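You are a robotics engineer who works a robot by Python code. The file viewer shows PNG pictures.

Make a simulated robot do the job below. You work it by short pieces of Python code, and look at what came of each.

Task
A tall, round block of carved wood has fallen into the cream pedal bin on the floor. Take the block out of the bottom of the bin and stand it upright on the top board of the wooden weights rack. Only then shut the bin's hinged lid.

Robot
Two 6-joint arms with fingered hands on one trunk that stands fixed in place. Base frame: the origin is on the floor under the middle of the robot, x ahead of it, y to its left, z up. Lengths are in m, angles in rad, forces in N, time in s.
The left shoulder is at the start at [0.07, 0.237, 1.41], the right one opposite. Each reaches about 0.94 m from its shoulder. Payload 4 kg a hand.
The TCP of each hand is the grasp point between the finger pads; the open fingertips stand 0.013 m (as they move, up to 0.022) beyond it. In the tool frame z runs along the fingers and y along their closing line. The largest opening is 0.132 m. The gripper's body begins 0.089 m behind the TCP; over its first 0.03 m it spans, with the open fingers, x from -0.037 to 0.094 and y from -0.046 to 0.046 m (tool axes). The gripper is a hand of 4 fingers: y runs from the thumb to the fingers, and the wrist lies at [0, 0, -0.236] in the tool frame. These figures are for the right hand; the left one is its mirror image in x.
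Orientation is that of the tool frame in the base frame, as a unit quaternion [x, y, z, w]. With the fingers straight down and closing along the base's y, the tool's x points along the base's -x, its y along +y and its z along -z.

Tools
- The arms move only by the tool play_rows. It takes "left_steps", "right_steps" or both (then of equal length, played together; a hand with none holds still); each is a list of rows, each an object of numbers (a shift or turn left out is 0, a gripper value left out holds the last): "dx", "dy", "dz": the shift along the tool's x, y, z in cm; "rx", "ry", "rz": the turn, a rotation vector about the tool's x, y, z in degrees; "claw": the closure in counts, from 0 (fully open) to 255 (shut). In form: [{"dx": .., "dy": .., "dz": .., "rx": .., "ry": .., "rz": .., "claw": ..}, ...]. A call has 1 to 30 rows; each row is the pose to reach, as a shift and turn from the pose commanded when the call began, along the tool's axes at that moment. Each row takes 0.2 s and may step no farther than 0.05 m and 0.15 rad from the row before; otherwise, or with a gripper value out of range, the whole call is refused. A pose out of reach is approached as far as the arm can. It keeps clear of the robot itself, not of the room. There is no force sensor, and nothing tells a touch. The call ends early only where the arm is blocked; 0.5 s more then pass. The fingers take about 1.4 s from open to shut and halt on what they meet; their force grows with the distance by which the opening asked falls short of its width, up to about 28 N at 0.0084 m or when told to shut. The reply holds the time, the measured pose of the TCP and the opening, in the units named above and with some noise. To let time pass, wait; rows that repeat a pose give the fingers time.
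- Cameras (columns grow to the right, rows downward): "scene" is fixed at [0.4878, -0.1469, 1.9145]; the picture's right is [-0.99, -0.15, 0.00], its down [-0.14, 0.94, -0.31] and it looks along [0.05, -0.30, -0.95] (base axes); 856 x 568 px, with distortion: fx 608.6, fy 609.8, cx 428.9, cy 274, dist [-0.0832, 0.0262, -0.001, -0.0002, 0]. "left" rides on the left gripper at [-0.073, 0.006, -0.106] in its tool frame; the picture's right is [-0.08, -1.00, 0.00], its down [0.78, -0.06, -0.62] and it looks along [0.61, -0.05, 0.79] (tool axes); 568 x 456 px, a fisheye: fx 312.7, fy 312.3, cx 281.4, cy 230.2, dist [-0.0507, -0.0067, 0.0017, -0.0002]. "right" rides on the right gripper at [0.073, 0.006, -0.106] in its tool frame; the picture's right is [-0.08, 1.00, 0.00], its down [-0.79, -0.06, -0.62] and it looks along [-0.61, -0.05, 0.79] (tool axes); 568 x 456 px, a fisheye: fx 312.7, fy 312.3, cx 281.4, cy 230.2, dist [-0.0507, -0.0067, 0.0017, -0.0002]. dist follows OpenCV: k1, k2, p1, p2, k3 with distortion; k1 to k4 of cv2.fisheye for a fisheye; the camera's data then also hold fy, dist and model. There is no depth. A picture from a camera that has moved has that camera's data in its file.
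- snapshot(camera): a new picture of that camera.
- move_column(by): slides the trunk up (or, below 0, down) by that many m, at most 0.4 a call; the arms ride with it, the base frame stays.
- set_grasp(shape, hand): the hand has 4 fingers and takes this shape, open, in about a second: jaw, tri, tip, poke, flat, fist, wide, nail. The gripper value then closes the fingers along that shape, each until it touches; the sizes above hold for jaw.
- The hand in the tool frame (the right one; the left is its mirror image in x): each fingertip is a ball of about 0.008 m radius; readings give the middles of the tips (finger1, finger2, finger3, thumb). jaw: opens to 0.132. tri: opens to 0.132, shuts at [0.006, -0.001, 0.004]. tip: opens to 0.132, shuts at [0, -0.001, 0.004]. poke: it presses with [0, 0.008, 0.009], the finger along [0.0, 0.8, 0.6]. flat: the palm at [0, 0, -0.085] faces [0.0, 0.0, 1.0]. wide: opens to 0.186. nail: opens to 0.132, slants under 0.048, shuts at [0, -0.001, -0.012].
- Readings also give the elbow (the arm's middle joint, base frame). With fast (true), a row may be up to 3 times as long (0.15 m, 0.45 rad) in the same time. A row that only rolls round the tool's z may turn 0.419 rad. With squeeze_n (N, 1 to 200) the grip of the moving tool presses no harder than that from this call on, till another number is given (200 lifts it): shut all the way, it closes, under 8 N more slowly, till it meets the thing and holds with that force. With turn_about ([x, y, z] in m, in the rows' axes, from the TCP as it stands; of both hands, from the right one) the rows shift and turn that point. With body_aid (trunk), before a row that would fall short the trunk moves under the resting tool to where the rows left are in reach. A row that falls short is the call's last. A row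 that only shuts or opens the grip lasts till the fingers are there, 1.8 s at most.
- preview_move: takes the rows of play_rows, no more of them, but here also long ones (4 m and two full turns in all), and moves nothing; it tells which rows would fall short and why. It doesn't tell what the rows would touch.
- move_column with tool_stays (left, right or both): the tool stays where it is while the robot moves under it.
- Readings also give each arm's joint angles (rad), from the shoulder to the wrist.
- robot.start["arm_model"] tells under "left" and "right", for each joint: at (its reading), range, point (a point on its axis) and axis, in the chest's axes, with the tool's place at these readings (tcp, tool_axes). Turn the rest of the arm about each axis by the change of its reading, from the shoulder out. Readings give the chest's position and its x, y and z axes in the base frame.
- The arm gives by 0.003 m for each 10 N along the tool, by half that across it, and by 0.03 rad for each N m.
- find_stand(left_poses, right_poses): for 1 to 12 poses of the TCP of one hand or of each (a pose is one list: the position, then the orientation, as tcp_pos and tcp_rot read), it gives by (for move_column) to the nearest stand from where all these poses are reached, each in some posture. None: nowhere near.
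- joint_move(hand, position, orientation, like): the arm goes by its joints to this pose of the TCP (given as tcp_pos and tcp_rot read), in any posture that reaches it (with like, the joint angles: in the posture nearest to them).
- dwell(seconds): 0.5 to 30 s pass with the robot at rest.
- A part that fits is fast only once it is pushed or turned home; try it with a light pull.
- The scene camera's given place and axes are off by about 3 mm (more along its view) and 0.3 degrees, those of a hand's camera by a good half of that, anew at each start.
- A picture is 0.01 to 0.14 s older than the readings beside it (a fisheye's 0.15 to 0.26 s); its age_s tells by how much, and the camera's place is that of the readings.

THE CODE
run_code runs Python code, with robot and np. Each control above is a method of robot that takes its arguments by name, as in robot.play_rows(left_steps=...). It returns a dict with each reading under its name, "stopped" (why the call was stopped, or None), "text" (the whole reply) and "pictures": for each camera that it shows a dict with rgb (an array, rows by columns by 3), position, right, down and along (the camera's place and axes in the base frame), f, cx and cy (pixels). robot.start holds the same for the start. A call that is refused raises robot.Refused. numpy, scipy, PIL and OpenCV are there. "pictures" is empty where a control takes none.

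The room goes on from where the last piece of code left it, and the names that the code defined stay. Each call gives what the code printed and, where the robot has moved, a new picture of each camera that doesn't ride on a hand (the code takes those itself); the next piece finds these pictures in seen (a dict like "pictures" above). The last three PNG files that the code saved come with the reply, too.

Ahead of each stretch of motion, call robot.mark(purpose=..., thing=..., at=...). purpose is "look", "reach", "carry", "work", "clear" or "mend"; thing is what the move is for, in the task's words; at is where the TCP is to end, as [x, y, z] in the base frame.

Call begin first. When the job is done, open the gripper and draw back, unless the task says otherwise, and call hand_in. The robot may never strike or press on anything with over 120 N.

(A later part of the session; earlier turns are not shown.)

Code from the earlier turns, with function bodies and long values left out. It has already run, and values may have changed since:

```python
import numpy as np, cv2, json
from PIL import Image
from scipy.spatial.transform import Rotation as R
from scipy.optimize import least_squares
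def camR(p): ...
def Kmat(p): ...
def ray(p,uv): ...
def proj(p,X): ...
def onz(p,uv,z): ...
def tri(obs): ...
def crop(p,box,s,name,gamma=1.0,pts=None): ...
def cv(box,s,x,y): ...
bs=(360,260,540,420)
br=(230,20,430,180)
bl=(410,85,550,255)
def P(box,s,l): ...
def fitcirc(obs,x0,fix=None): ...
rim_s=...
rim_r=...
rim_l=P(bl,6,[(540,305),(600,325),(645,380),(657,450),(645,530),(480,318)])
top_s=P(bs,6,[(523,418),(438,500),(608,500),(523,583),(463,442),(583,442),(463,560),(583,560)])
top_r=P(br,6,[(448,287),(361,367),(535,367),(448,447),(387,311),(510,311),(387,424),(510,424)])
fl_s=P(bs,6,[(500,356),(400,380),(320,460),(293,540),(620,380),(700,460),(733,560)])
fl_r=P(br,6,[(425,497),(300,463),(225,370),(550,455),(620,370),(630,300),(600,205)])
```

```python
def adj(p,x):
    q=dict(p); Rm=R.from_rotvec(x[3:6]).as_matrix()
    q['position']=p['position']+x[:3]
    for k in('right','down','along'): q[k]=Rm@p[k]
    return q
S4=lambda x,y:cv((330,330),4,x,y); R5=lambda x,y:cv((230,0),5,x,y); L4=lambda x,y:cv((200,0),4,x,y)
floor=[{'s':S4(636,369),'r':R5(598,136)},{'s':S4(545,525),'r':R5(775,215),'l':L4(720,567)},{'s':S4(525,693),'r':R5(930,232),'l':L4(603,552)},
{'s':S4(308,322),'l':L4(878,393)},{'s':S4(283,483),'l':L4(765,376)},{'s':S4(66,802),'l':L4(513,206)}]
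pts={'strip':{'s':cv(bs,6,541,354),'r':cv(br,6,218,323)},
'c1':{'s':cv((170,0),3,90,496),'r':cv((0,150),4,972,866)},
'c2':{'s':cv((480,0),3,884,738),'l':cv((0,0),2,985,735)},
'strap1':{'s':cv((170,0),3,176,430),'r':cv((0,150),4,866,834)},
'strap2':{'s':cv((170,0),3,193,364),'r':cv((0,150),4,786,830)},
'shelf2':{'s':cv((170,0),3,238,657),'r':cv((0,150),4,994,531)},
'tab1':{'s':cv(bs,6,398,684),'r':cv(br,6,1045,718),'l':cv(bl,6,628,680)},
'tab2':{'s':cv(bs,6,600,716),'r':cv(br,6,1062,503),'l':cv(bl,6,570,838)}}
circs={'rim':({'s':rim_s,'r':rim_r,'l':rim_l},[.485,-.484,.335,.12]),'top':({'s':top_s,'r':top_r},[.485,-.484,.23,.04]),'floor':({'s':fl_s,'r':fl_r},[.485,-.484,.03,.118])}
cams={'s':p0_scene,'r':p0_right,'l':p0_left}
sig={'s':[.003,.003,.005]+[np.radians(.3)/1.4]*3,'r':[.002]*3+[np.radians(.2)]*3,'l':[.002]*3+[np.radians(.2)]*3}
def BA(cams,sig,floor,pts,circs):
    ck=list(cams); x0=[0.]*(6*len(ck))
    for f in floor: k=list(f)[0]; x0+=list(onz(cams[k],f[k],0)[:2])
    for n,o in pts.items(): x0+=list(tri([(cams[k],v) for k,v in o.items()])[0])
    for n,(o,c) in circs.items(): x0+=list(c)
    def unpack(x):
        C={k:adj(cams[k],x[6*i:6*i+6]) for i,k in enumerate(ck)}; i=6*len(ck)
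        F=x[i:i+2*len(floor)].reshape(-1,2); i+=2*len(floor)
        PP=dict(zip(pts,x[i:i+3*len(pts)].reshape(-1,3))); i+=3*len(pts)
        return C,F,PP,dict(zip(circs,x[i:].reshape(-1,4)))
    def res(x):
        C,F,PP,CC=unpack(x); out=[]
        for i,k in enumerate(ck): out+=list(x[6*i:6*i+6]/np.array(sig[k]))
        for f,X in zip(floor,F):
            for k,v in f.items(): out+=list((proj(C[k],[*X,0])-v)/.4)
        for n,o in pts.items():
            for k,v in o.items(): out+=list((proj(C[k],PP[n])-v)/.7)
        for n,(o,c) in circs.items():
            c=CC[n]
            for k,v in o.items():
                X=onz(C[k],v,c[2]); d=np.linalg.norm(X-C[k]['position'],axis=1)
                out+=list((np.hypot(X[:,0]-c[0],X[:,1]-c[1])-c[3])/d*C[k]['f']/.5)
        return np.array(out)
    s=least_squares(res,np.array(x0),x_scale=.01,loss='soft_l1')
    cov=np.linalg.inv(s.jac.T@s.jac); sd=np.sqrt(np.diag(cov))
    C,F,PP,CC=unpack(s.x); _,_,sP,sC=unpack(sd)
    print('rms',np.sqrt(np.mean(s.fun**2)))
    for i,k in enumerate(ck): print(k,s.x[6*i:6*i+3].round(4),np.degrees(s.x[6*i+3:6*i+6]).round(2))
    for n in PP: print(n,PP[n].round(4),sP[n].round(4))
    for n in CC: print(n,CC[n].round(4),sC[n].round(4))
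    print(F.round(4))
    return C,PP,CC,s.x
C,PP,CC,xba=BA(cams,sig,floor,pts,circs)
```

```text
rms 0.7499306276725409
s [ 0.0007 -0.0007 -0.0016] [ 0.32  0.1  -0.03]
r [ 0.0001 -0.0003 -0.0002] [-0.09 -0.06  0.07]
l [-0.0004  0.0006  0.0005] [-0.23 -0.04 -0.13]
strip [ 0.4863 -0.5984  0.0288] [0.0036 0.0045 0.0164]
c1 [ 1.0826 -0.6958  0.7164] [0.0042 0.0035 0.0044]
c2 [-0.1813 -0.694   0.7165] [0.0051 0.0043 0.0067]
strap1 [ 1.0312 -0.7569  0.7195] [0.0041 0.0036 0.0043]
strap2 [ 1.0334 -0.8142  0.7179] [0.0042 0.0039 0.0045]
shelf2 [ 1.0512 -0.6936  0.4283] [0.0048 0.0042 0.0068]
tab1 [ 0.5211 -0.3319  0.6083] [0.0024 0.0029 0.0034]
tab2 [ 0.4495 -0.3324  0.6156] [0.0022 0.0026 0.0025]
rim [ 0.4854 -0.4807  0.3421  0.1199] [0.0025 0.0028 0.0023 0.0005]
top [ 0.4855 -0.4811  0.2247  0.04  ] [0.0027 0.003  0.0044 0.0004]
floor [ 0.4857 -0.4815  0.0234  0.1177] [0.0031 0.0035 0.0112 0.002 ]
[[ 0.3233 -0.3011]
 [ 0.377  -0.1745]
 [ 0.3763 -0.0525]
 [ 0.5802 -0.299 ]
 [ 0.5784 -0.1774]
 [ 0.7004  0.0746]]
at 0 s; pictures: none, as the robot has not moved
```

```python
AM=robot.start['arm_model']['right']
def fk(q,chest):
    Rm=np.eye(3); t=np.zeros(3); pts_=[]
    for i in range(7):
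        p=np.array(AM['point'][i]); a=np.array(AM['axis'][i])
        pts_.append(Rm@p+t+chest)
        if np.linalg.norm(a)<.5: continue
        Ri=R.from_rotvec(a/np.linalg.norm(a)*(q[i]-AM['at'][i])).as_matrix()
        t=t+Rm@(p-Ri@p); Rm=Rm@Ri
    return Rm@np.array(AM['tcp'])+t+chest, Rm@np.array(AM['tool_axes']).T, np.array(pts_)
lo=np.array([r[0] for r in AM['range']]); hi=np.array([r[1] for r in AM['range']]); idx=[0,1,3,4,5,6]
def ik(pos,Rt,cz,q0):
    chest=np.array([0,0,cz])
    def full(x): q=np.zeros(7); q[idx]=x; return q
    def res(x):
        p,Rm,_=fk(full(x),chest); return np.r_[p-pos,.3*R.from_matrix(Rm@Rt.T).as_rotvec()]
    s=least_squares(res,np.clip(np.array(q0)[idx],lo[idx]+1e-4,hi[idx]-1e-4),bounds=(lo[idx],hi[idx]))
    q=full(s.x); return q,np.linalg.norm(s.fun),fk(q,chest)[2]
RD=R.from_quat([0,1,0,0]).as_matrix()
def yaw(d): return R.from_euler('z',d,degrees=True).as_matrix()@RD
np.set_printoptions(precision=4,suppress=True,linewidth=160)
q=np.array(AM['at'])
for pos,cz in [((.4855,-.481,.88),1.41),((.4855,-.481,.48),1.01),((.4855,-.481,.19),.72),((.4855,-.481,.19),.80),((.4855,-.481,.19),.85),((.4855,-.481,.57),1.1),((.4855,-.481,.8),1.1),((.43,-.55,.93),1.1),((.35,-.82,.93),1.1),((.35,-.82,.88),1.1),((.35,-.82,1.0),1.1),((.4855,-.29,.58),1.1),((.4855,-.52,.39),1.1)]:
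    q,e,pp=ik(np.array(pos),RD,cz,q); print(pos,cz,round(e,4),q.round(2),'elbow',pp[3].round(3),'fore',pp[4].round(3),'wrist',pp[5].round(3))
S=C['s']
for n,uv in dict(w1=(461,150),w2=(473,75),back=(243,17),back2=(640,63)).items(): print(n,onz(S,uv,.72))
print('basket',tri([(S,cv((480,0),3,722,652)),(C['l'],cv((0,0),2,1030,712))]), tri([(S,cv((480,0),3,838,590)),(C['l'],cv((0,0),2,1041,757))]))
for z in(.72,.85): print(onz(S,cv((480,0),3,457,560),z),onz(S,cv((480,0),3,455,610),z))
# hand parts in the scene picture
tc=np.array(robot.start['right_tcp_pos'])
pp=[tc+RD@np.array(v) for v in [(.073,.006,-.106),(0,0,-.236),(-.04,0,-.138),(-.04,0,-.089),(.094,0,-.106),(0,.074,.005)]]
crop(p0_scene,(470,110,630,290),6,'a.png',0.8,proj(S,pp))
```

```text
(0.4855, -0.481, 0.88) 1.41 0.0 [ 0.15  0.61  0.    1.45  0.6  -1.63 -1.64] elbow [ 0.145 -0.441  1.124] fore [ 0.254 -0.465  1.104] wrist [ 0.485 -0.481  1.116]
(0.4855, -0.481, 0.48) 1.01 0.0 [ 0.15  0.61  0.    1.45  0.6  -1.63 -1.64] elbow [ 0.145 -0.441  0.724] fore [ 0.254 -0.465  0.704] wrist [ 0.485 -0.481  0.716]
(0.4855, -0.481, 0.19) 0.72 0.0 [ 0.15  0.61  0.    1.45  0.6  -1.63 -1.64] elbow [ 0.145 -0.441  0.434] fore [ 0.254 -0.465  0.414] wrist [ 0.485 -0.481  0.426]
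(0.4855, -0.481, 0.19) 0.8 0.0 [ 0.18  0.5   0.    1.22  0.5  -1.44 -1.74] elbow [ 0.158 -0.41   0.497] fore [ 0.258 -0.442  0.456] wrist [ 0.485 -0.481  0.426]
(0.4855, -0.481, 0.19) 0.85 0.0 [ 0.24  0.45  0.    1.02  0.45 -1.3  -1.81] elbow [ 0.176 -0.392  0.543] fore [ 0.268 -0.428  0.488] wrist [ 0.485 -0.481  0.426]
(0.4855, -0.481, 0.57) 1.1 0.0 [ 0.15  0.61  0.    1.45  0.6  -1.63 -1.64] elbow [ 0.145 -0.441  0.814] fore [ 0.254 -0.465  0.794] wrist [ 0.485 -0.481  0.806]
(0.4855, -0.481, 0.8) 1.1 0.0045 [ 0.31  0.92  0.    1.8   0.99 -2.01 -1.37] elbow [ 0.167 -0.521  0.903] fore [ 0.276 -0.525  0.935] wrist [ 0.481 -0.483  1.035]
(0.43, -0.55, 0.93) 1.1 0.0038 [ 0.18  1.57  0.    1.8   1.61 -1.75 -1.34] elbow [ 0.1   -0.595  1.106] fore [ 0.212 -0.601  1.126] wrist [ 0.435 -0.549  1.167]
(0.35, -0.82, 0.93) 1.1 0.0013 [ 0.23  1.57  0.    0.94  1.43 -1.76 -2.21] elbow [ 0.1   -0.595  1.107] fore [ 0.168 -0.685  1.124] wrist [ 0.351 -0.821  1.167]
(0.35, -0.82, 0.88) 1.1 0.0055 [ 0.06  1.57  0.    0.93  1.54 -1.63 -2.21] elbow [ 0.101 -0.595  1.102] fore [ 0.17  -0.686  1.106] wrist [ 0.355 -0.825  1.117]
(0.35, -0.82, 1.0) 1.1 0.0 [-0.06  1.83  0.    0.87  1.81 -1.69 -2.25] elbow [ 0.106 -0.583  1.189] fore [ 0.171 -0.675  1.209] wrist [ 0.35  -0.82   1.236]
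(0.4855, -0.29, 0.58) 1.1 0.0 [ 0.13  0.16  0.    1.71  0.16 -1.84 -1.55] elbow [ 0.148 -0.293  0.754] fore [ 0.262 -0.295  0.754] wrist [ 0.485 -0.29   0.816]
(0.4855, -0.52, 0.39) 1.1 0.0 [ 0.43  0.44  0.    0.54  0.46 -1.06 -2.  ] elbow [ 0.233 -0.389  0.818] fore [ 0.302 -0.435  0.74 ] wrist [ 0.485 -0.52   0.626]
w1 [ 0.5151 -0.8134  0.72  ]
w2 [ 0.513  -1.0115  0.72  ]
back [ 1.0852 -1.0985  0.72  ]
back2 [ 0.1275 -1.1082  0.72  ]
basket (array([-0.0526, -0.7254,  0.7451]), [array([1.5, 1.3]), array([ 0.8, -0.6])]) (array([-0.0821, -0.7365,  0.8432]), [array([-0.3, -0.3]), array([-0.2,  0.1])])
[ 0.1349 -0.783   0.72  ] [ 0.1347 -0.743   0.72  ]
[ 0.1734 -0.7137  0.85  ] [ 0.1732 -0.6781  0.85  ]
at 0 s; pictures: a.png
```

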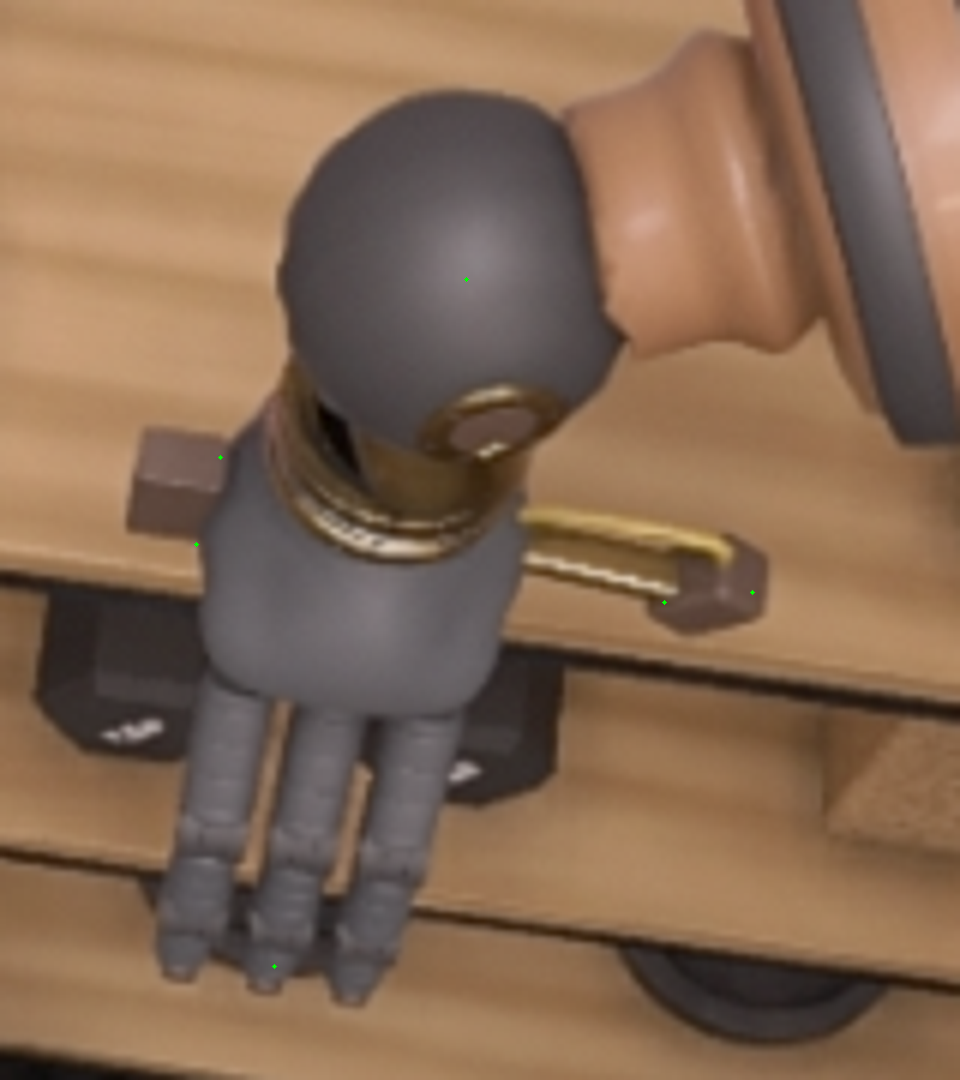

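```python
st={'pos':np.array([0.395,-0.5357,0.997]),'R':RD.copy()}
def mkrows(poses,claws=None):
    rows=[]
    for i,(p,Rm) in enumerate(poses):
        d=st['R'].T@(np.array(p)-st['pos'])*100; rv=np.degrees(R.from_matrix(st['R'].T@Rm).as_rotvec())
        row=dict(dx=d[0],dy=d[1],dz=d[2],rx=rv[0],ry=rv[1],rz=rv[2]); row={k:round(float(v),3) for k,v in row.items()}
        if claws is not None and claws[i] is not None: row['claw']=int(claws[i])
        rows.append(row)
    return rows
def show(r):
    for k in('stopped','clock','right_tcp_pos','right_tcp_rot','right_finger_gap','right_fingertips','right_joint angles','right_elbow','chest position'): print(k,r.get(k))
def play(poses,claws=None,**kw):
    global last
    last=robot.play_rows(right_steps=mkrows(poses,claws),**kw)
    if last['stopped'] is None: st['pos']=np.array(poses[-1][0],float); st['R']=poses[-1][1]
    else: print(last['text'])
    show(last); return last
def col(by,**kw):
    global last
    last=robot.move_column(by=by,**kw)
    if not kw: st['pos']=st['pos']+[0,0,by]
    show(last); return last
def ease(n): t=np.arange(1,n+1)/n; return .5-.5*np.cos(np.pi*t)
def line(p1,n,R1=None):
    R1=st['R'] if R1 is None else R1; rv=R.from_matrix(st['R'].T@R1).as_rotvec()
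    return [(st['pos']+(np.array(p1)-st['pos'])*s, st['R']@R.from_rotvec(rv*s).as_matrix()) for s in ease(n)]
def snap(c): return robot.snapshot(camera=c)['pictures'][c]
robot.mark(purpose='reach',thing='round block of carved wood',at=[0.4855,-0.481,0.19])
play(line([0.4855,-0.481,0.98],5))
col(-0.4)
p1_right=snap('right'); p1_left=snap('left'); p1_scene=snap('scene'); r1=last
Image.fromarray(p1_right['rgb']).resize((1136,912),Image.BICUBIC).save('r.png')
Image.fromarray(p1_left['rgb']).resize((1136,912),Image.BICUBIC).save('l.png')
```

```text
stopped None
clock 1.6
right_tcp_pos [0.4871, -0.4835, 0.9803]
right_tcp_rot [0.0, 1.0, 0.0, -0.001]
right_finger_gap 0.1318
right_fingertips [[0.0232, 0.0736, 0.0051], [0.0005, 0.0744, 0.0049], [-0.0227, 0.0732, 0.0054], [-0.001, -0.0751, 0.0034]]
right_joint angles [0.182, 0.745, 0.0, 1.655, 0.757, -1.815, -1.513]
right_elbow [0.1482, -0.4791, 1.1557]
chest position [0.0007, -0.0013, 1.4095]
stopped None
clock 7.0
right_tcp_pos [0.4861, -0.4816, 0.5818]
right_tcp_rot [0.0, 1.0, 0.0, 0.0]
right_finger_gap 0.1318
right_fingertips [[0.0232, 0.0736, 0.0051], [0.0005, 0.0744, 0.0049], [-0.0227, 0.0732, 0.0054], [-0.001, -0.0751, 0.0034]]
right_joint angles [0.185, 0.744, 0.0, 1.655, 0.757, -1.817, -1.513]
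right_elbow [0.1493, -0.4811, 0.7582]
chest position [0.0006, -0.0004, 1.0083]
at 7 s; pictures: scene, r.png, l.png
```

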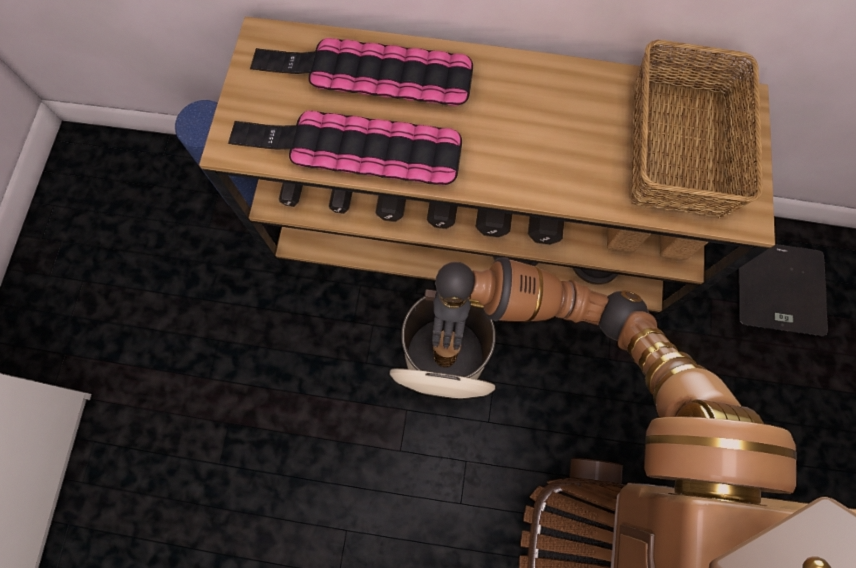

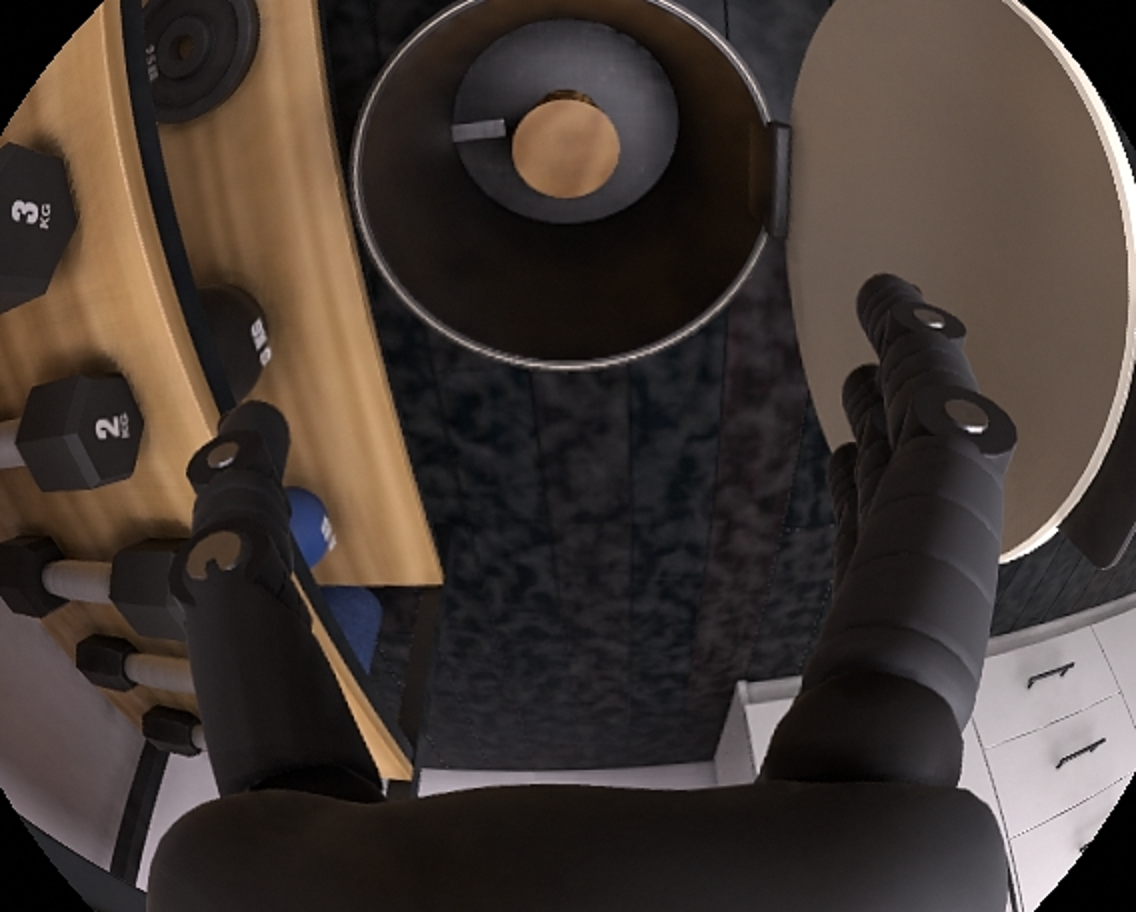

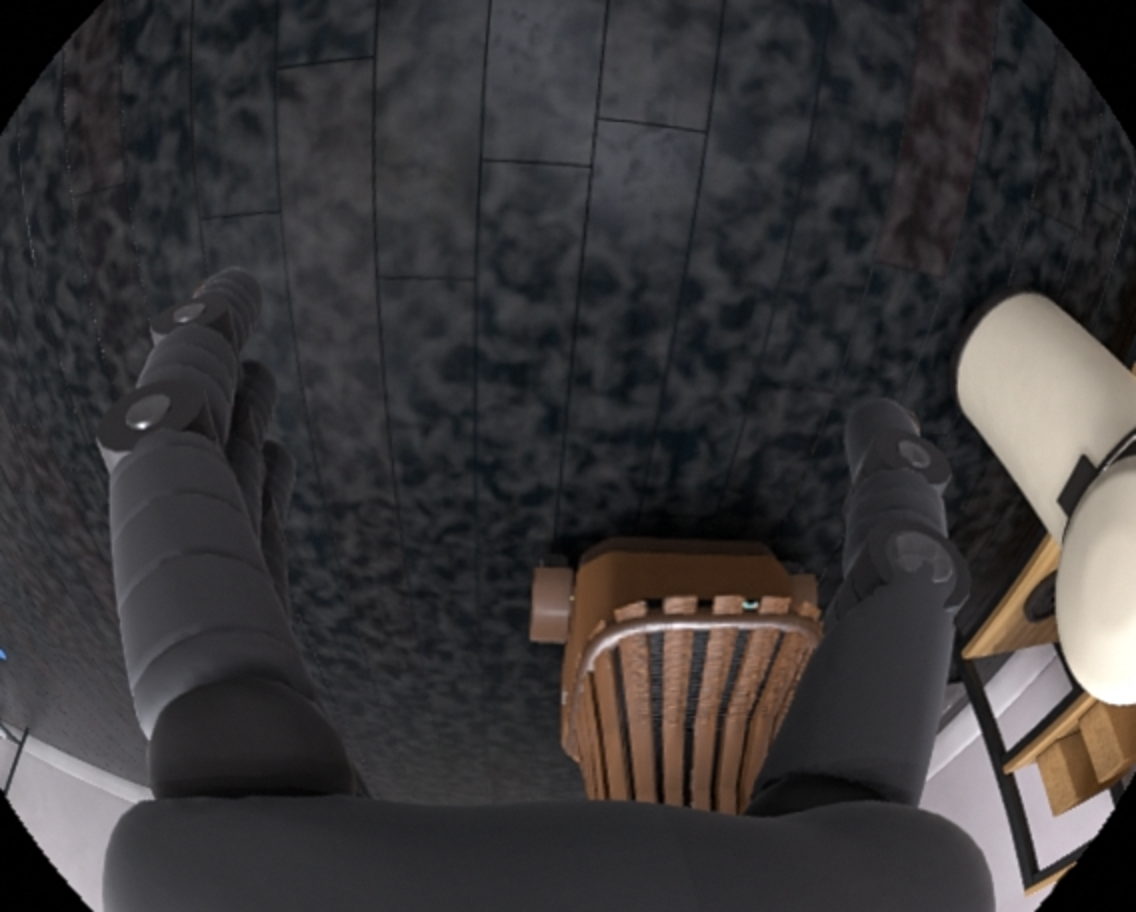

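```python
def circ(c,n=36): a=np.linspace(0,2*np.pi,n,endpoint=False); return np.c_[c[0]+c[3]*np.cos(a),c[1]+c[3]*np.sin(a),np.full(n,c[2])]
R1=adj(p1_right,xba[6:12])
crop(R1,(160,0,420,200),5,'r1.png',0.7,np.vstack([proj(R1,circ(CC[k])) for k in CC]))
col(-0.19)
p2_right=snap('right'); p2_left=snap('left'); r2=last
R2=adj(p2_right,xba[6:12])
crop(R2,(0,0,568,456),2,'r.png',0.7,np.vstack([proj(R2,circ(CC[k])) for k in CC]))
```

```text
stopped None
clock 9.9
right_tcp_pos [0.4873, -0.4822, 0.3906]
right_tcp_rot [0.0, 1.0, 0.0, 0.0]
right_finger_gap 0.1318
right_fingertips [[0.0232, 0.0736, 0.0051], [0.0005, 0.0744, 0.0049], [-0.0227, 0.0732, 0.0054], [-0.001, -0.0751, 0.0034]]
right_joint angles [0.183, 0.745, 0.0, 1.655, 0.757, -1.815, -1.513]
right_elbow [0.1504, -0.48, 0.5662]
chest position [-0.0, -0.0002, 0.8195]
at 10 s; pictures: scene, r1.png, r.png
```

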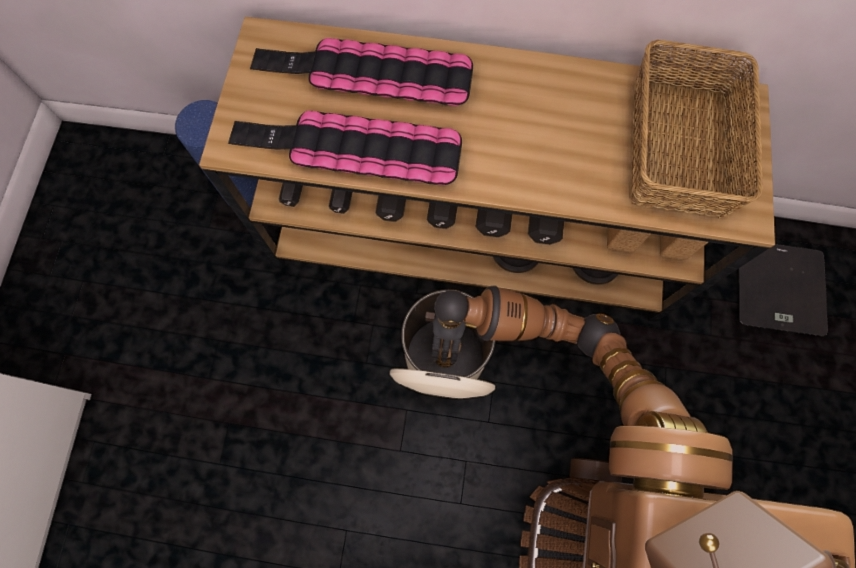

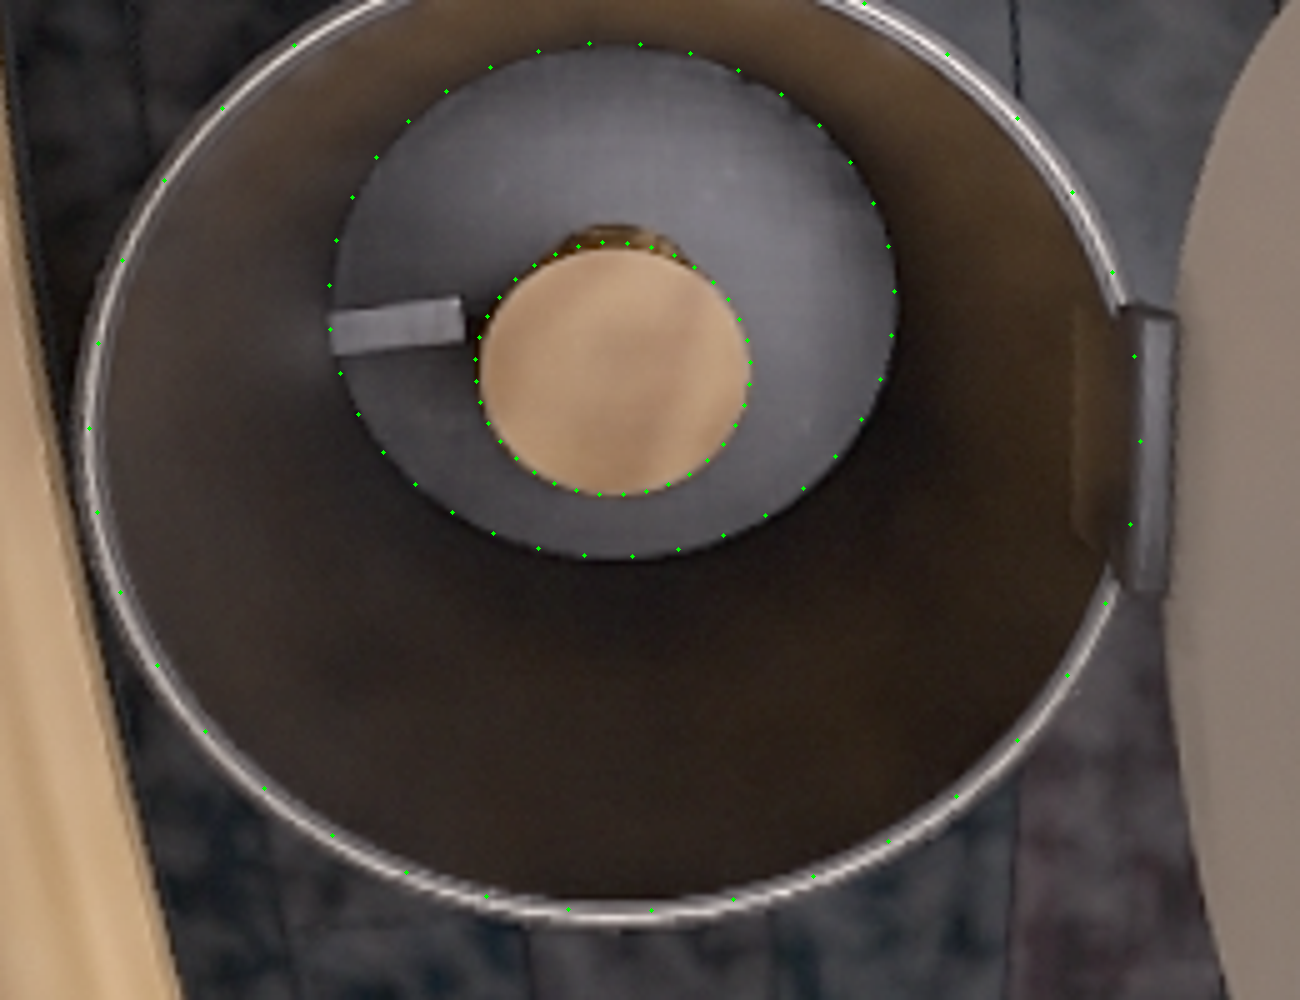

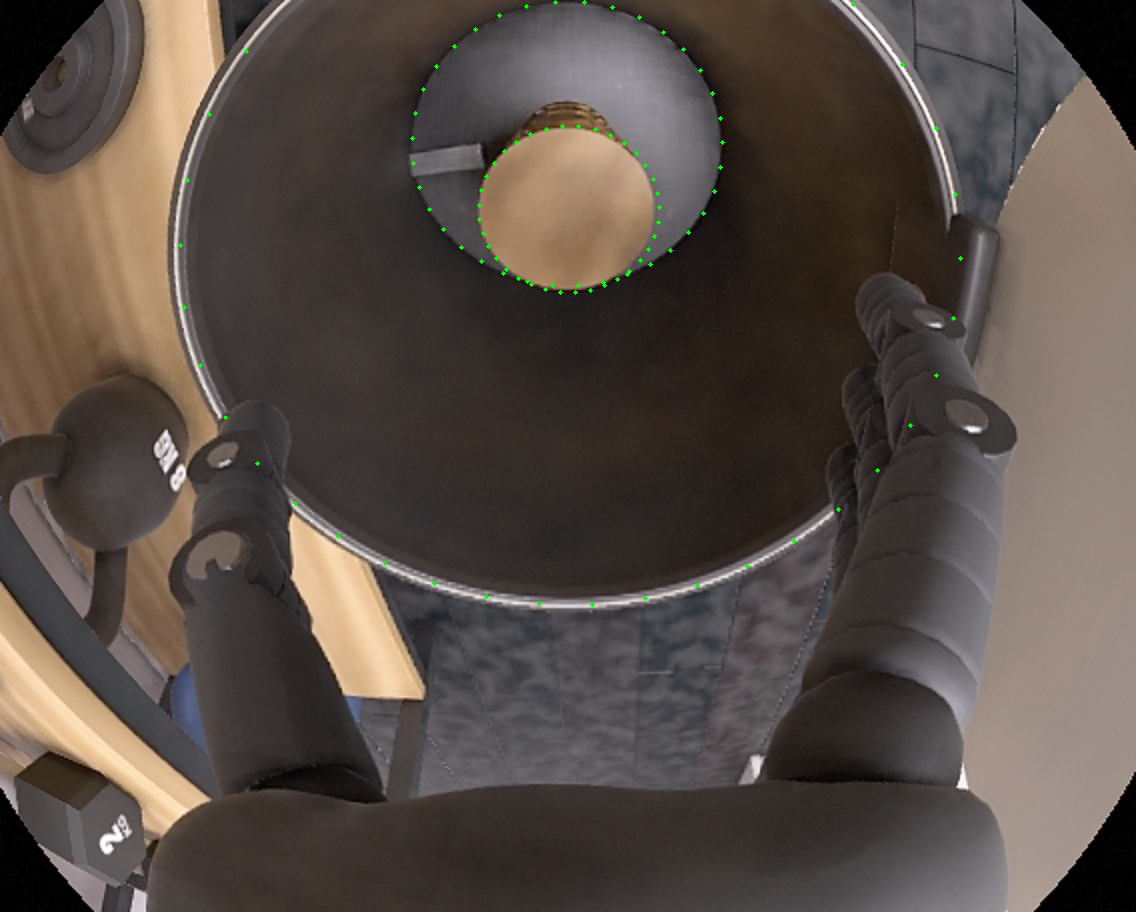

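```python
from scipy.ndimage import map_coordinates, gaussian_filter
def edge_pts(p,c,span=4,n=48,sign=-1,chan=None,arange=None):
    g=p['rgb'].astype(float); g=g.mean(2) if chan is None else g@np.array(chan)
    uv=proj(p,circ(c,n)); ce=uv.mean(0); out=[]
    for i,u in enumerate(uv):
        if arange is not None and not arange(360*i/n): continue
        d=(u-ce)/np.linalg.norm(u-ce); t=np.arange(-span,span+.01,.1); q=u+t[:,None]*d
        if q.min()<1: continue
        v=map_coordinates(g,[q[:,1],q[:,0]],order=3); dv=np.gradient(gaussian_filter(v,5))*sign
        out.append(q[np.argmax(dv)])
    return np.array(out)
R0=C['r']
obs=[(p,edge_pts(p,CC['top'],3)) for p in (R0,R1,R2)]
print('top',fitcirc(obs,CC['top']), fitcirc(obs[1:],CC['top']))
obsf=[(p,edge_pts(p,CC['floor'],3,arange=lambda a:30<a<170)) for p in (R1,R2)]
print('floor',fitcirc(obsf,CC['floor']))
for r in (.117,.118):
  for z in(.01,.02,.03): print(z,fitcirc(obsf,CC['floor'],z))
crop(R2,(200,0,370,150),7,'r.png',0.6,np.vstack([obs[2][1],obsf[1][1]]+[proj(R2,circ([.4865,-.4815,z,.039]))[14:23] for z in(0.01,.03)]))
```

```text
top (array([ 0.4858, -0.4814,  0.2228,  0.0393]), np.float64(0.0008)) (array([ 0.4872, -0.4815,  0.2185,  0.0398]), np.float64(0.0007))
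floor (array([ 0.4901, -0.4804, -0.0034,  0.1217]), np.float64(0.0005))
0.01 (array([ 0.4883, -0.4803,  0.0234,  0.1189]), np.float64(0.0007))
0.02 (array([ 0.487 , -0.4803,  0.0234,  0.1169]), np.float64(0.0009))
0.03 (array([ 0.4857, -0.4803,  0.0234,  0.1148]), np.float64(0.0012))
0.01 (array([ 0.4883, -0.4803,  0.0234,  0.1189]), np.float64(0.0007))
0.02 (array([ 0.487 , -0.4803,  0.0234,  0.1169]), np.float64(0.0009))
0.03 (array([ 0.4857, -0.4803,  0.0234,  0.1148]), np.float64(0.0012))
at 10 s; pictures: r.png
```

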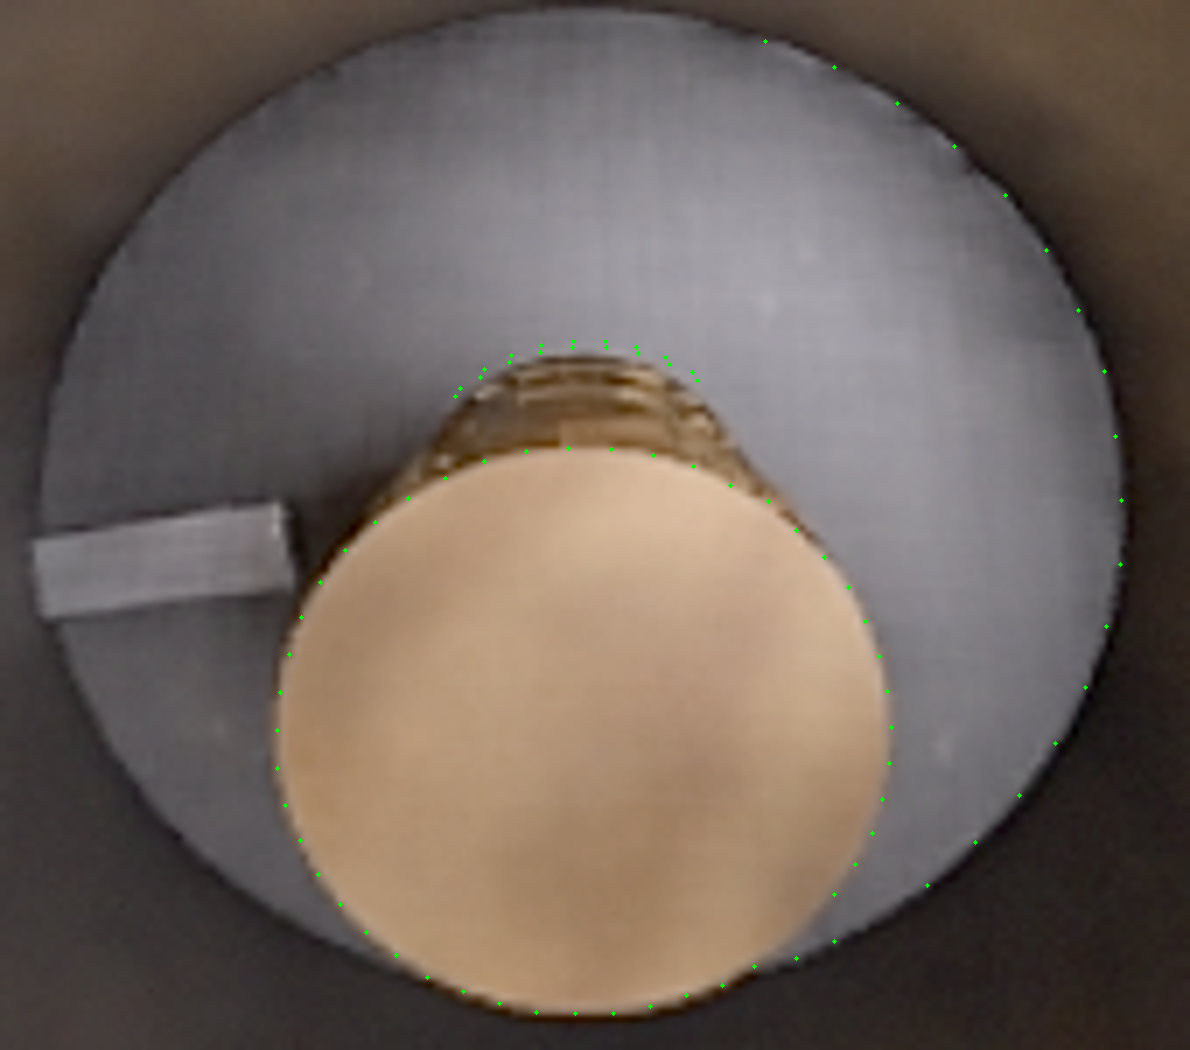

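```python
robot.mark(purpose='reach',thing='round block of carved wood',at=[0.486,-0.481,0.18])
ps=line([0.4858,-0.481,0.18],9)
play(ps+[ps[-1]],[None]*9+[255])
r3=last
p3_right=snap('right')
crop(p3_right,(0,0,568,456),2,'r.png',0.7)
```

```text
stopped None
clock 15.8
right_tcp_pos [0.4853, -0.4815, 0.1796]
right_tcp_rot [0.0, 1.0, 0.002, -0.002]
right_finger_gap 0.0659
right_fingertips [[0.0236, 0.0409, 0.0048], [-0.0006, 0.0453, 0.0047], [-0.0229, 0.0364, 0.0045], [0.0005, -0.0427, 0.0039]]
right_joint angles [0.213, 0.469, 0.0, 1.098, 0.471, -1.361, -1.784]
right_elbow [0.1662, -0.3968, 0.5124]
chest position [0.0002, -0.0004, 0.8194]
at 16 s; pictures: scene, r.png
```

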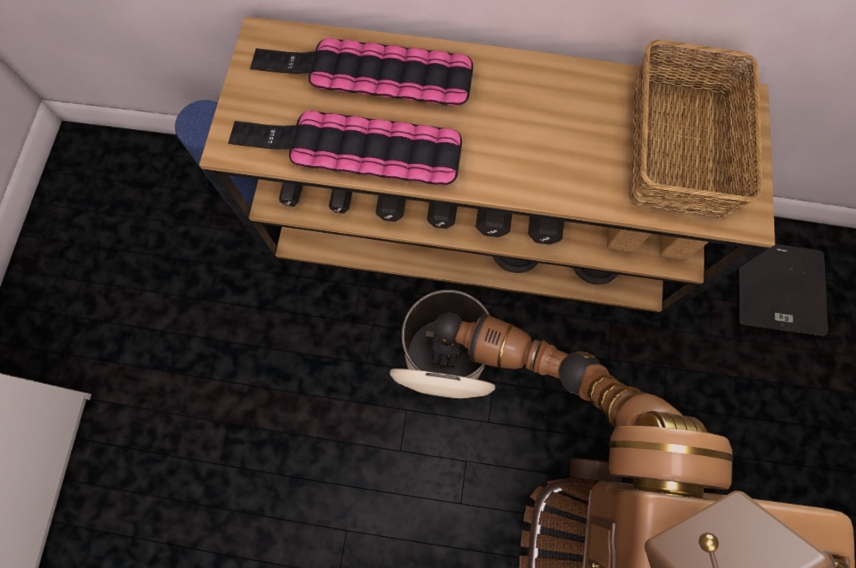

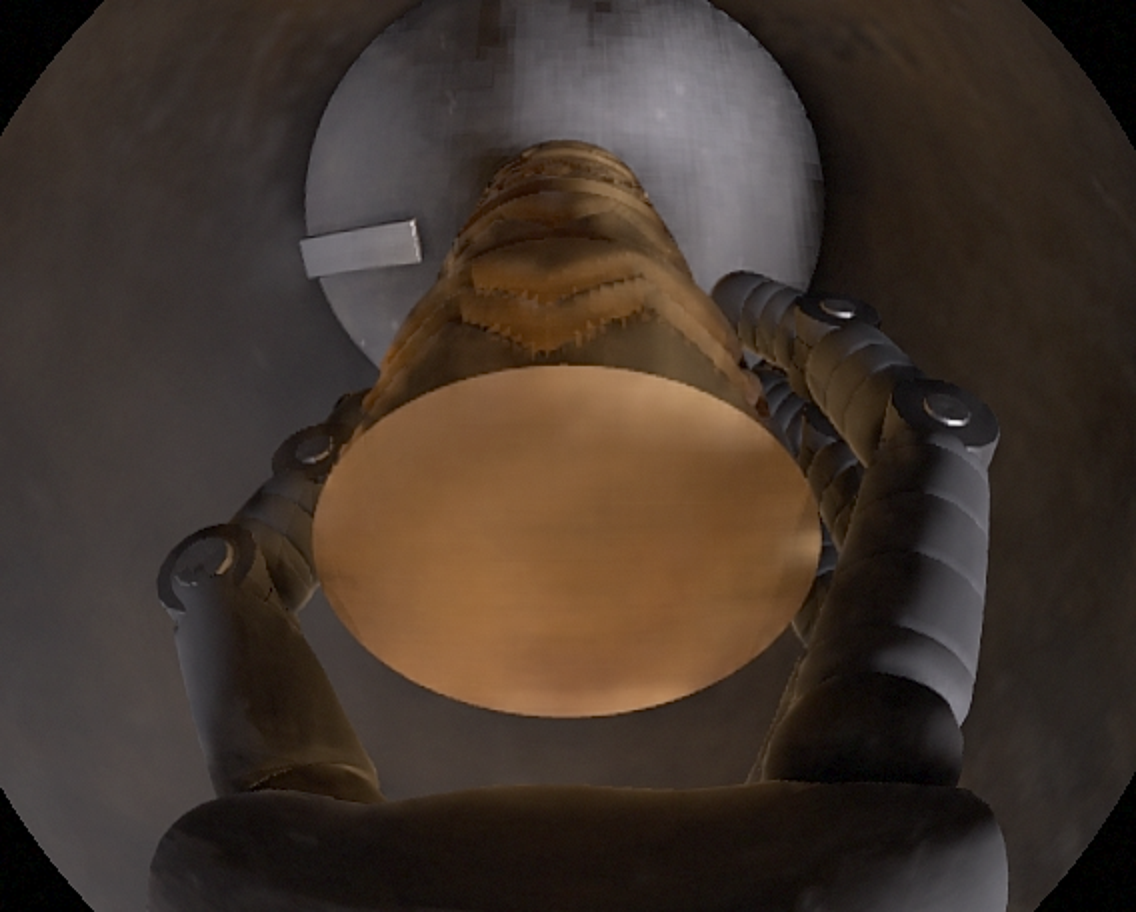

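```python
from scipy.interpolate import CubicSpline, PchipInterpolator
def path(way,n,ramp=.25):
    way=np.array(way,float); s=np.r_[0,np.cumsum(np.linalg.norm(np.diff(way,axis=0),axis=1))]
    f=PchipInterpolator(s,way); u=np.linspace(0,s[-1],600); Pp=f(u); L=np.r_[0,np.cumsum(np.linalg.norm(np.diff(Pp,axis=0),axis=1))]
    t=np.linspace(0,1,2001); v=np.sin(np.pi/2*np.clip(np.minimum(t,1-t)/ramp,0,1)); c=np.cumsum(v); c/=c[-1]
    ss=np.interp(np.arange(1,n+1)/n,t,c)*L[-1]
    return f(np.interp(ss,L,u))
for cz in (1.10,1.16,1.22):
    z0=0.18+cz-0.82
    way=[(.4858,-.481,z0),(.4858,-.481,.60),(.48,-.50,.80),(.46,-.58,.915),(.42,-.72,.935),(.39,-.81,.905),(.39,-.81,.875)]
    q=np.array(r3['right_joint angles']); print('cz',cz)
    for p in path(way,16):
        q,e,pp=ik(p,RD,cz,q); print(p.round(3),round(e,4),q.round(2),pp[3].round(2))
```

```text
cz 1.1
[ 0.486 -0.481  0.471] 0.0 [ 0.2   0.48  0.    1.15  0.48 -1.39 -1.77] [ 0.16 -0.4   0.8 ]
[ 0.486 -0.481  0.504] 0.0 [ 0.17  0.52  0.    1.26  0.51 -1.48 -1.72] [ 0.15 -0.41  0.8 ]
[ 0.486 -0.481  0.552] 0.0 [ 0.15  0.58  0.    1.41  0.57 -1.59 -1.66] [ 0.15 -0.43  0.81]
[ 0.486 -0.481  0.61 ] 0.0 [ 0.16  0.66  0.    1.54  0.66 -1.7  -1.59] [ 0.14 -0.46  0.83]
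[ 0.485 -0.483  0.668] 0.0 [ 0.18  0.75  0.    1.65  0.76 -1.81 -1.52] [ 0.15 -0.48  0.85]
[ 0.483 -0.489  0.727] 0.0 [ 0.22  0.84  0.    1.72  0.88 -1.89 -1.45] [ 0.15 -0.5   0.87]
[ 0.481 -0.497  0.785] 0.0 [ 0.28  0.94  0.    1.76  0.99 -1.97 -1.4 ] [ 0.16 -0.53  0.91]
[ 0.476 -0.514  0.84 ] 0.002 [ 0.35  1.05  0.    1.77  1.12 -2.01 -1.38] [ 0.16 -0.55  0.94]
[ 0.469 -0.546  0.889] 0.0042 [ 0.39  1.18  0.    1.73  1.25 -2.01 -1.41] [ 0.15 -0.57  0.99]
[ 0.456 -0.593  0.919] 0.001 [ 0.42  1.27  0.    1.62  1.3  -2.01 -1.52] [ 0.14 -0.58  1.02]
[ 0.441 -0.649  0.93 ] 0.0 [ 0.39  1.38  0.    1.48  1.35 -1.94 -1.66] [ 0.12 -0.59  1.05]
[ 0.425 -0.705  0.935] 0.0 [ 0.41  1.41  0.    1.32  1.31 -1.92 -1.84] [ 0.12 -0.59  1.06]
[ 0.407 -0.759  0.931] 0.0 [ 0.52  1.36  0.    1.12  1.15 -1.95 -2.04] [ 0.13 -0.59  1.05]
[ 0.393 -0.803  0.915] 0.0 [ 0.66  1.3   0.    0.93  0.96 -1.95 -2.24] [ 0.15 -0.58  1.04]
[ 0.39  -0.81   0.886] 0.0 [ 0.58  1.3   0.    0.9   1.   -1.87 -2.25] [ 0.15 -0.58  1.04]
[ 0.39  -0.81   0.875] 0.0 [ 0.54  1.31  0.    0.91  1.03 -1.84 -2.24] [ 0.14 -0.58  1.04]
cz 1.16
[ 0.486 -0.481  0.531] 0.0 [ 0.2   0.48  0.    1.14  0.48 -1.39 -1.77] [ 0.16 -0.4   0.86]
[ 0.486 -0.481  0.561] 0.0 [ 0.18  0.52  0.    1.25  0.51 -1.47 -1.73] [ 0.16 -0.41  0.86]
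[ 0.486 -0.481  0.605] 0.0 [ 0.16  0.57  0.    1.39  0.56 -1.57 -1.67] [ 0.15 -0.43  0.87]
[ 0.485 -0.483  0.658] 0.0 [ 0.15  0.65  0.    1.52  0.64 -1.68 -1.6 ] [ 0.14 -0.45  0.88]
[ 0.484 -0.487  0.712] 0.0 [ 0.16  0.74  0.    1.62  0.74 -1.77 -1.54] [ 0.14 -0.48  0.9 ]
[ 0.482 -0.494  0.765] 0.0 [ 0.19  0.83  0.    1.69  0.85 -1.84 -1.48] [ 0.15 -0.5   0.93]
[ 0.479 -0.505  0.818] 0.0 [ 0.23  0.94  0.    1.74  0.97 -1.9  -1.43] [ 0.15 -0.53  0.96]
[ 0.473 -0.529  0.866] 0.0 [ 0.27  1.06  0.    1.73  1.11 -1.92 -1.42] [ 0.15 -0.55  1.  ]
[ 0.464 -0.564  0.906] 0.0 [ 0.28  1.2   0.    1.68  1.24 -1.89 -1.46] [ 0.14 -0.57  1.04]
[ 0.451 -0.613  0.924] 0.0 [ 0.21  1.36  0.    1.59  1.37 -1.78 -1.56] [ 0.12 -0.59  1.09]
[ 0.437 -0.664  0.932] 0.0001 [ 0.02  1.57  0.    1.46  1.57 -1.59 -1.68] [ 0.1  -0.6   1.16]
[ 0.421 -0.716  0.935] 0.0003 [ 0.03  1.57  0.    1.3   1.56 -1.6  -1.84] [ 0.1  -0.6   1.16]
[ 0.405 -0.766  0.929] 0.0 [ 0.27  1.41  0.    1.12  1.31 -1.74 -2.02] [ 0.11 -0.59  1.11]
[ 0.392 -0.805  0.913] 0.0 [ 0.44  1.32  0.    0.93  1.11 -1.78 -2.2 ] [ 0.14 -0.58  1.09]
[ 0.39  -0.81   0.885] 0.0 [ 0.41  1.29  0.    0.9   1.1  -1.73 -2.22] [ 0.14 -0.58  1.08]
[ 0.39  -0.81   0.875] 0.0 [ 0.39  1.29  0.    0.89  1.11 -1.71 -2.23] [ 0.14 -0.58  1.08]
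cz 1.22
[ 0.486 -0.481  0.59 ] 0.0 [ 0.2   0.48  0.    1.14  0.48 -1.39 -1.77] [ 0.16 -0.4   0.92]
[ 0.486 -0.481  0.617] 0.0 [ 0.18  0.51  0.    1.24  0.51 -1.46 -1.73] [ 0.16 -0.41  0.92]
[ 0.485 -0.483  0.658] 0.0 [ 0.16  0.57  0.    1.36  0.56 -1.55 -1.68] [ 0.15 -0.43  0.93]
[ 0.484 -0.487  0.706] 0.0 [ 0.15  0.64  0.    1.49  0.63 -1.65 -1.62] [ 0.14 -0.45  0.94]
[ 0.482 -0.493  0.755] 0.0 [ 0.15  0.73  0.    1.58  0.73 -1.73 -1.56] [ 0.14 -0.47  0.96]
[ 0.48  -0.501  0.804] 0.0 [ 0.17  0.82  0.    1.65  0.83 -1.8  -1.51] [ 0.14 -0.5   0.98]
[ 0.475 -0.519  0.85 ] 0.0 [ 0.18  0.94  0.    1.69  0.96 -1.82 -1.47] [ 0.14 -0.53  1.02]
[ 0.468 -0.547  0.89 ] 0.0 [ 0.19  1.08  0.    1.68  1.1  -1.81 -1.47] [ 0.13 -0.55  1.06]
[ 0.458 -0.586  0.917] 0.0 [ 0.15  1.23  0.    1.62  1.23 -1.74 -1.52] [ 0.12 -0.57  1.11]
[ 0.446 -0.633  0.927] 0.0 [ 0.07  1.36  0.    1.53  1.36 -1.63 -1.61] [ 0.11 -0.59  1.15]
[ 0.432 -0.68   0.933] 0.0 [-0.01  1.46  0.    1.4   1.47 -1.54 -1.74] [ 0.1  -0.59  1.18]
[ 0.418 -0.727  0.935] 0.0 [ 0.04  1.45  0.    1.25  1.44 -1.57 -1.89] [ 0.1  -0.59  1.18]
[ 0.403 -0.773  0.927] 0.0 [ 0.19  1.35  0.    1.07  1.29 -1.64 -2.06] [ 0.11 -0.59  1.15]
[ 0.391 -0.807  0.911] 0.0 [ 0.35  1.27  0.    0.89  1.12 -1.66 -2.22] [ 0.14 -0.58  1.13]
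[ 0.39  -0.81   0.885] 0.0 [ 0.36  1.23  0.    0.84  1.08 -1.62 -2.25] [ 0.14 -0.57  1.12]
[ 0.39  -0.81   0.875] 0.0 [ 0.36  1.21  0.    0.83  1.07 -1.61 -2.26] [ 0.14 -0.57  1.11]
at 16 s; pictures: none, as the robot has not moved
```

```python
robot.mark(purpose='carry',thing='round block of carved wood',at=[0.40,-0.81,0.877])
col(0.38); r4=last
p4_right=snap('right'); p4_left=snap('left'); p4_scene=snap('scene')
crop(p4_right,(0,0,568,456),2,'r.png',0.7)
crop(p4_left,(400,60,568,340),4,'l.png',0.8)
crop(p4_scene,(380,240,540,410),6,'a.png',0.7)
```

```text
stopped None
clock 21.1
right_tcp_pos [0.4873, -0.4811, 0.5596]
right_tcp_rot [0.0, 1.0, 0.0, 0.0]
right_finger_gap 0.0659
right_fingertips [[0.0236, 0.0409, 0.0048], [-0.0006, 0.0453, 0.0047], [-0.0229, 0.0364, 0.0045], [0.0005, -0.0427, 0.0039]]
right_joint angles [0.208, 0.473, 0.0, 1.114, 0.473, -1.37, -1.777]
right_elbow [0.1679, -0.3997, 0.8922]
chest position [0.0015, -0.0009, 1.1988]
at 21 s; pictures: scene, r.png, l.png, a.png
```

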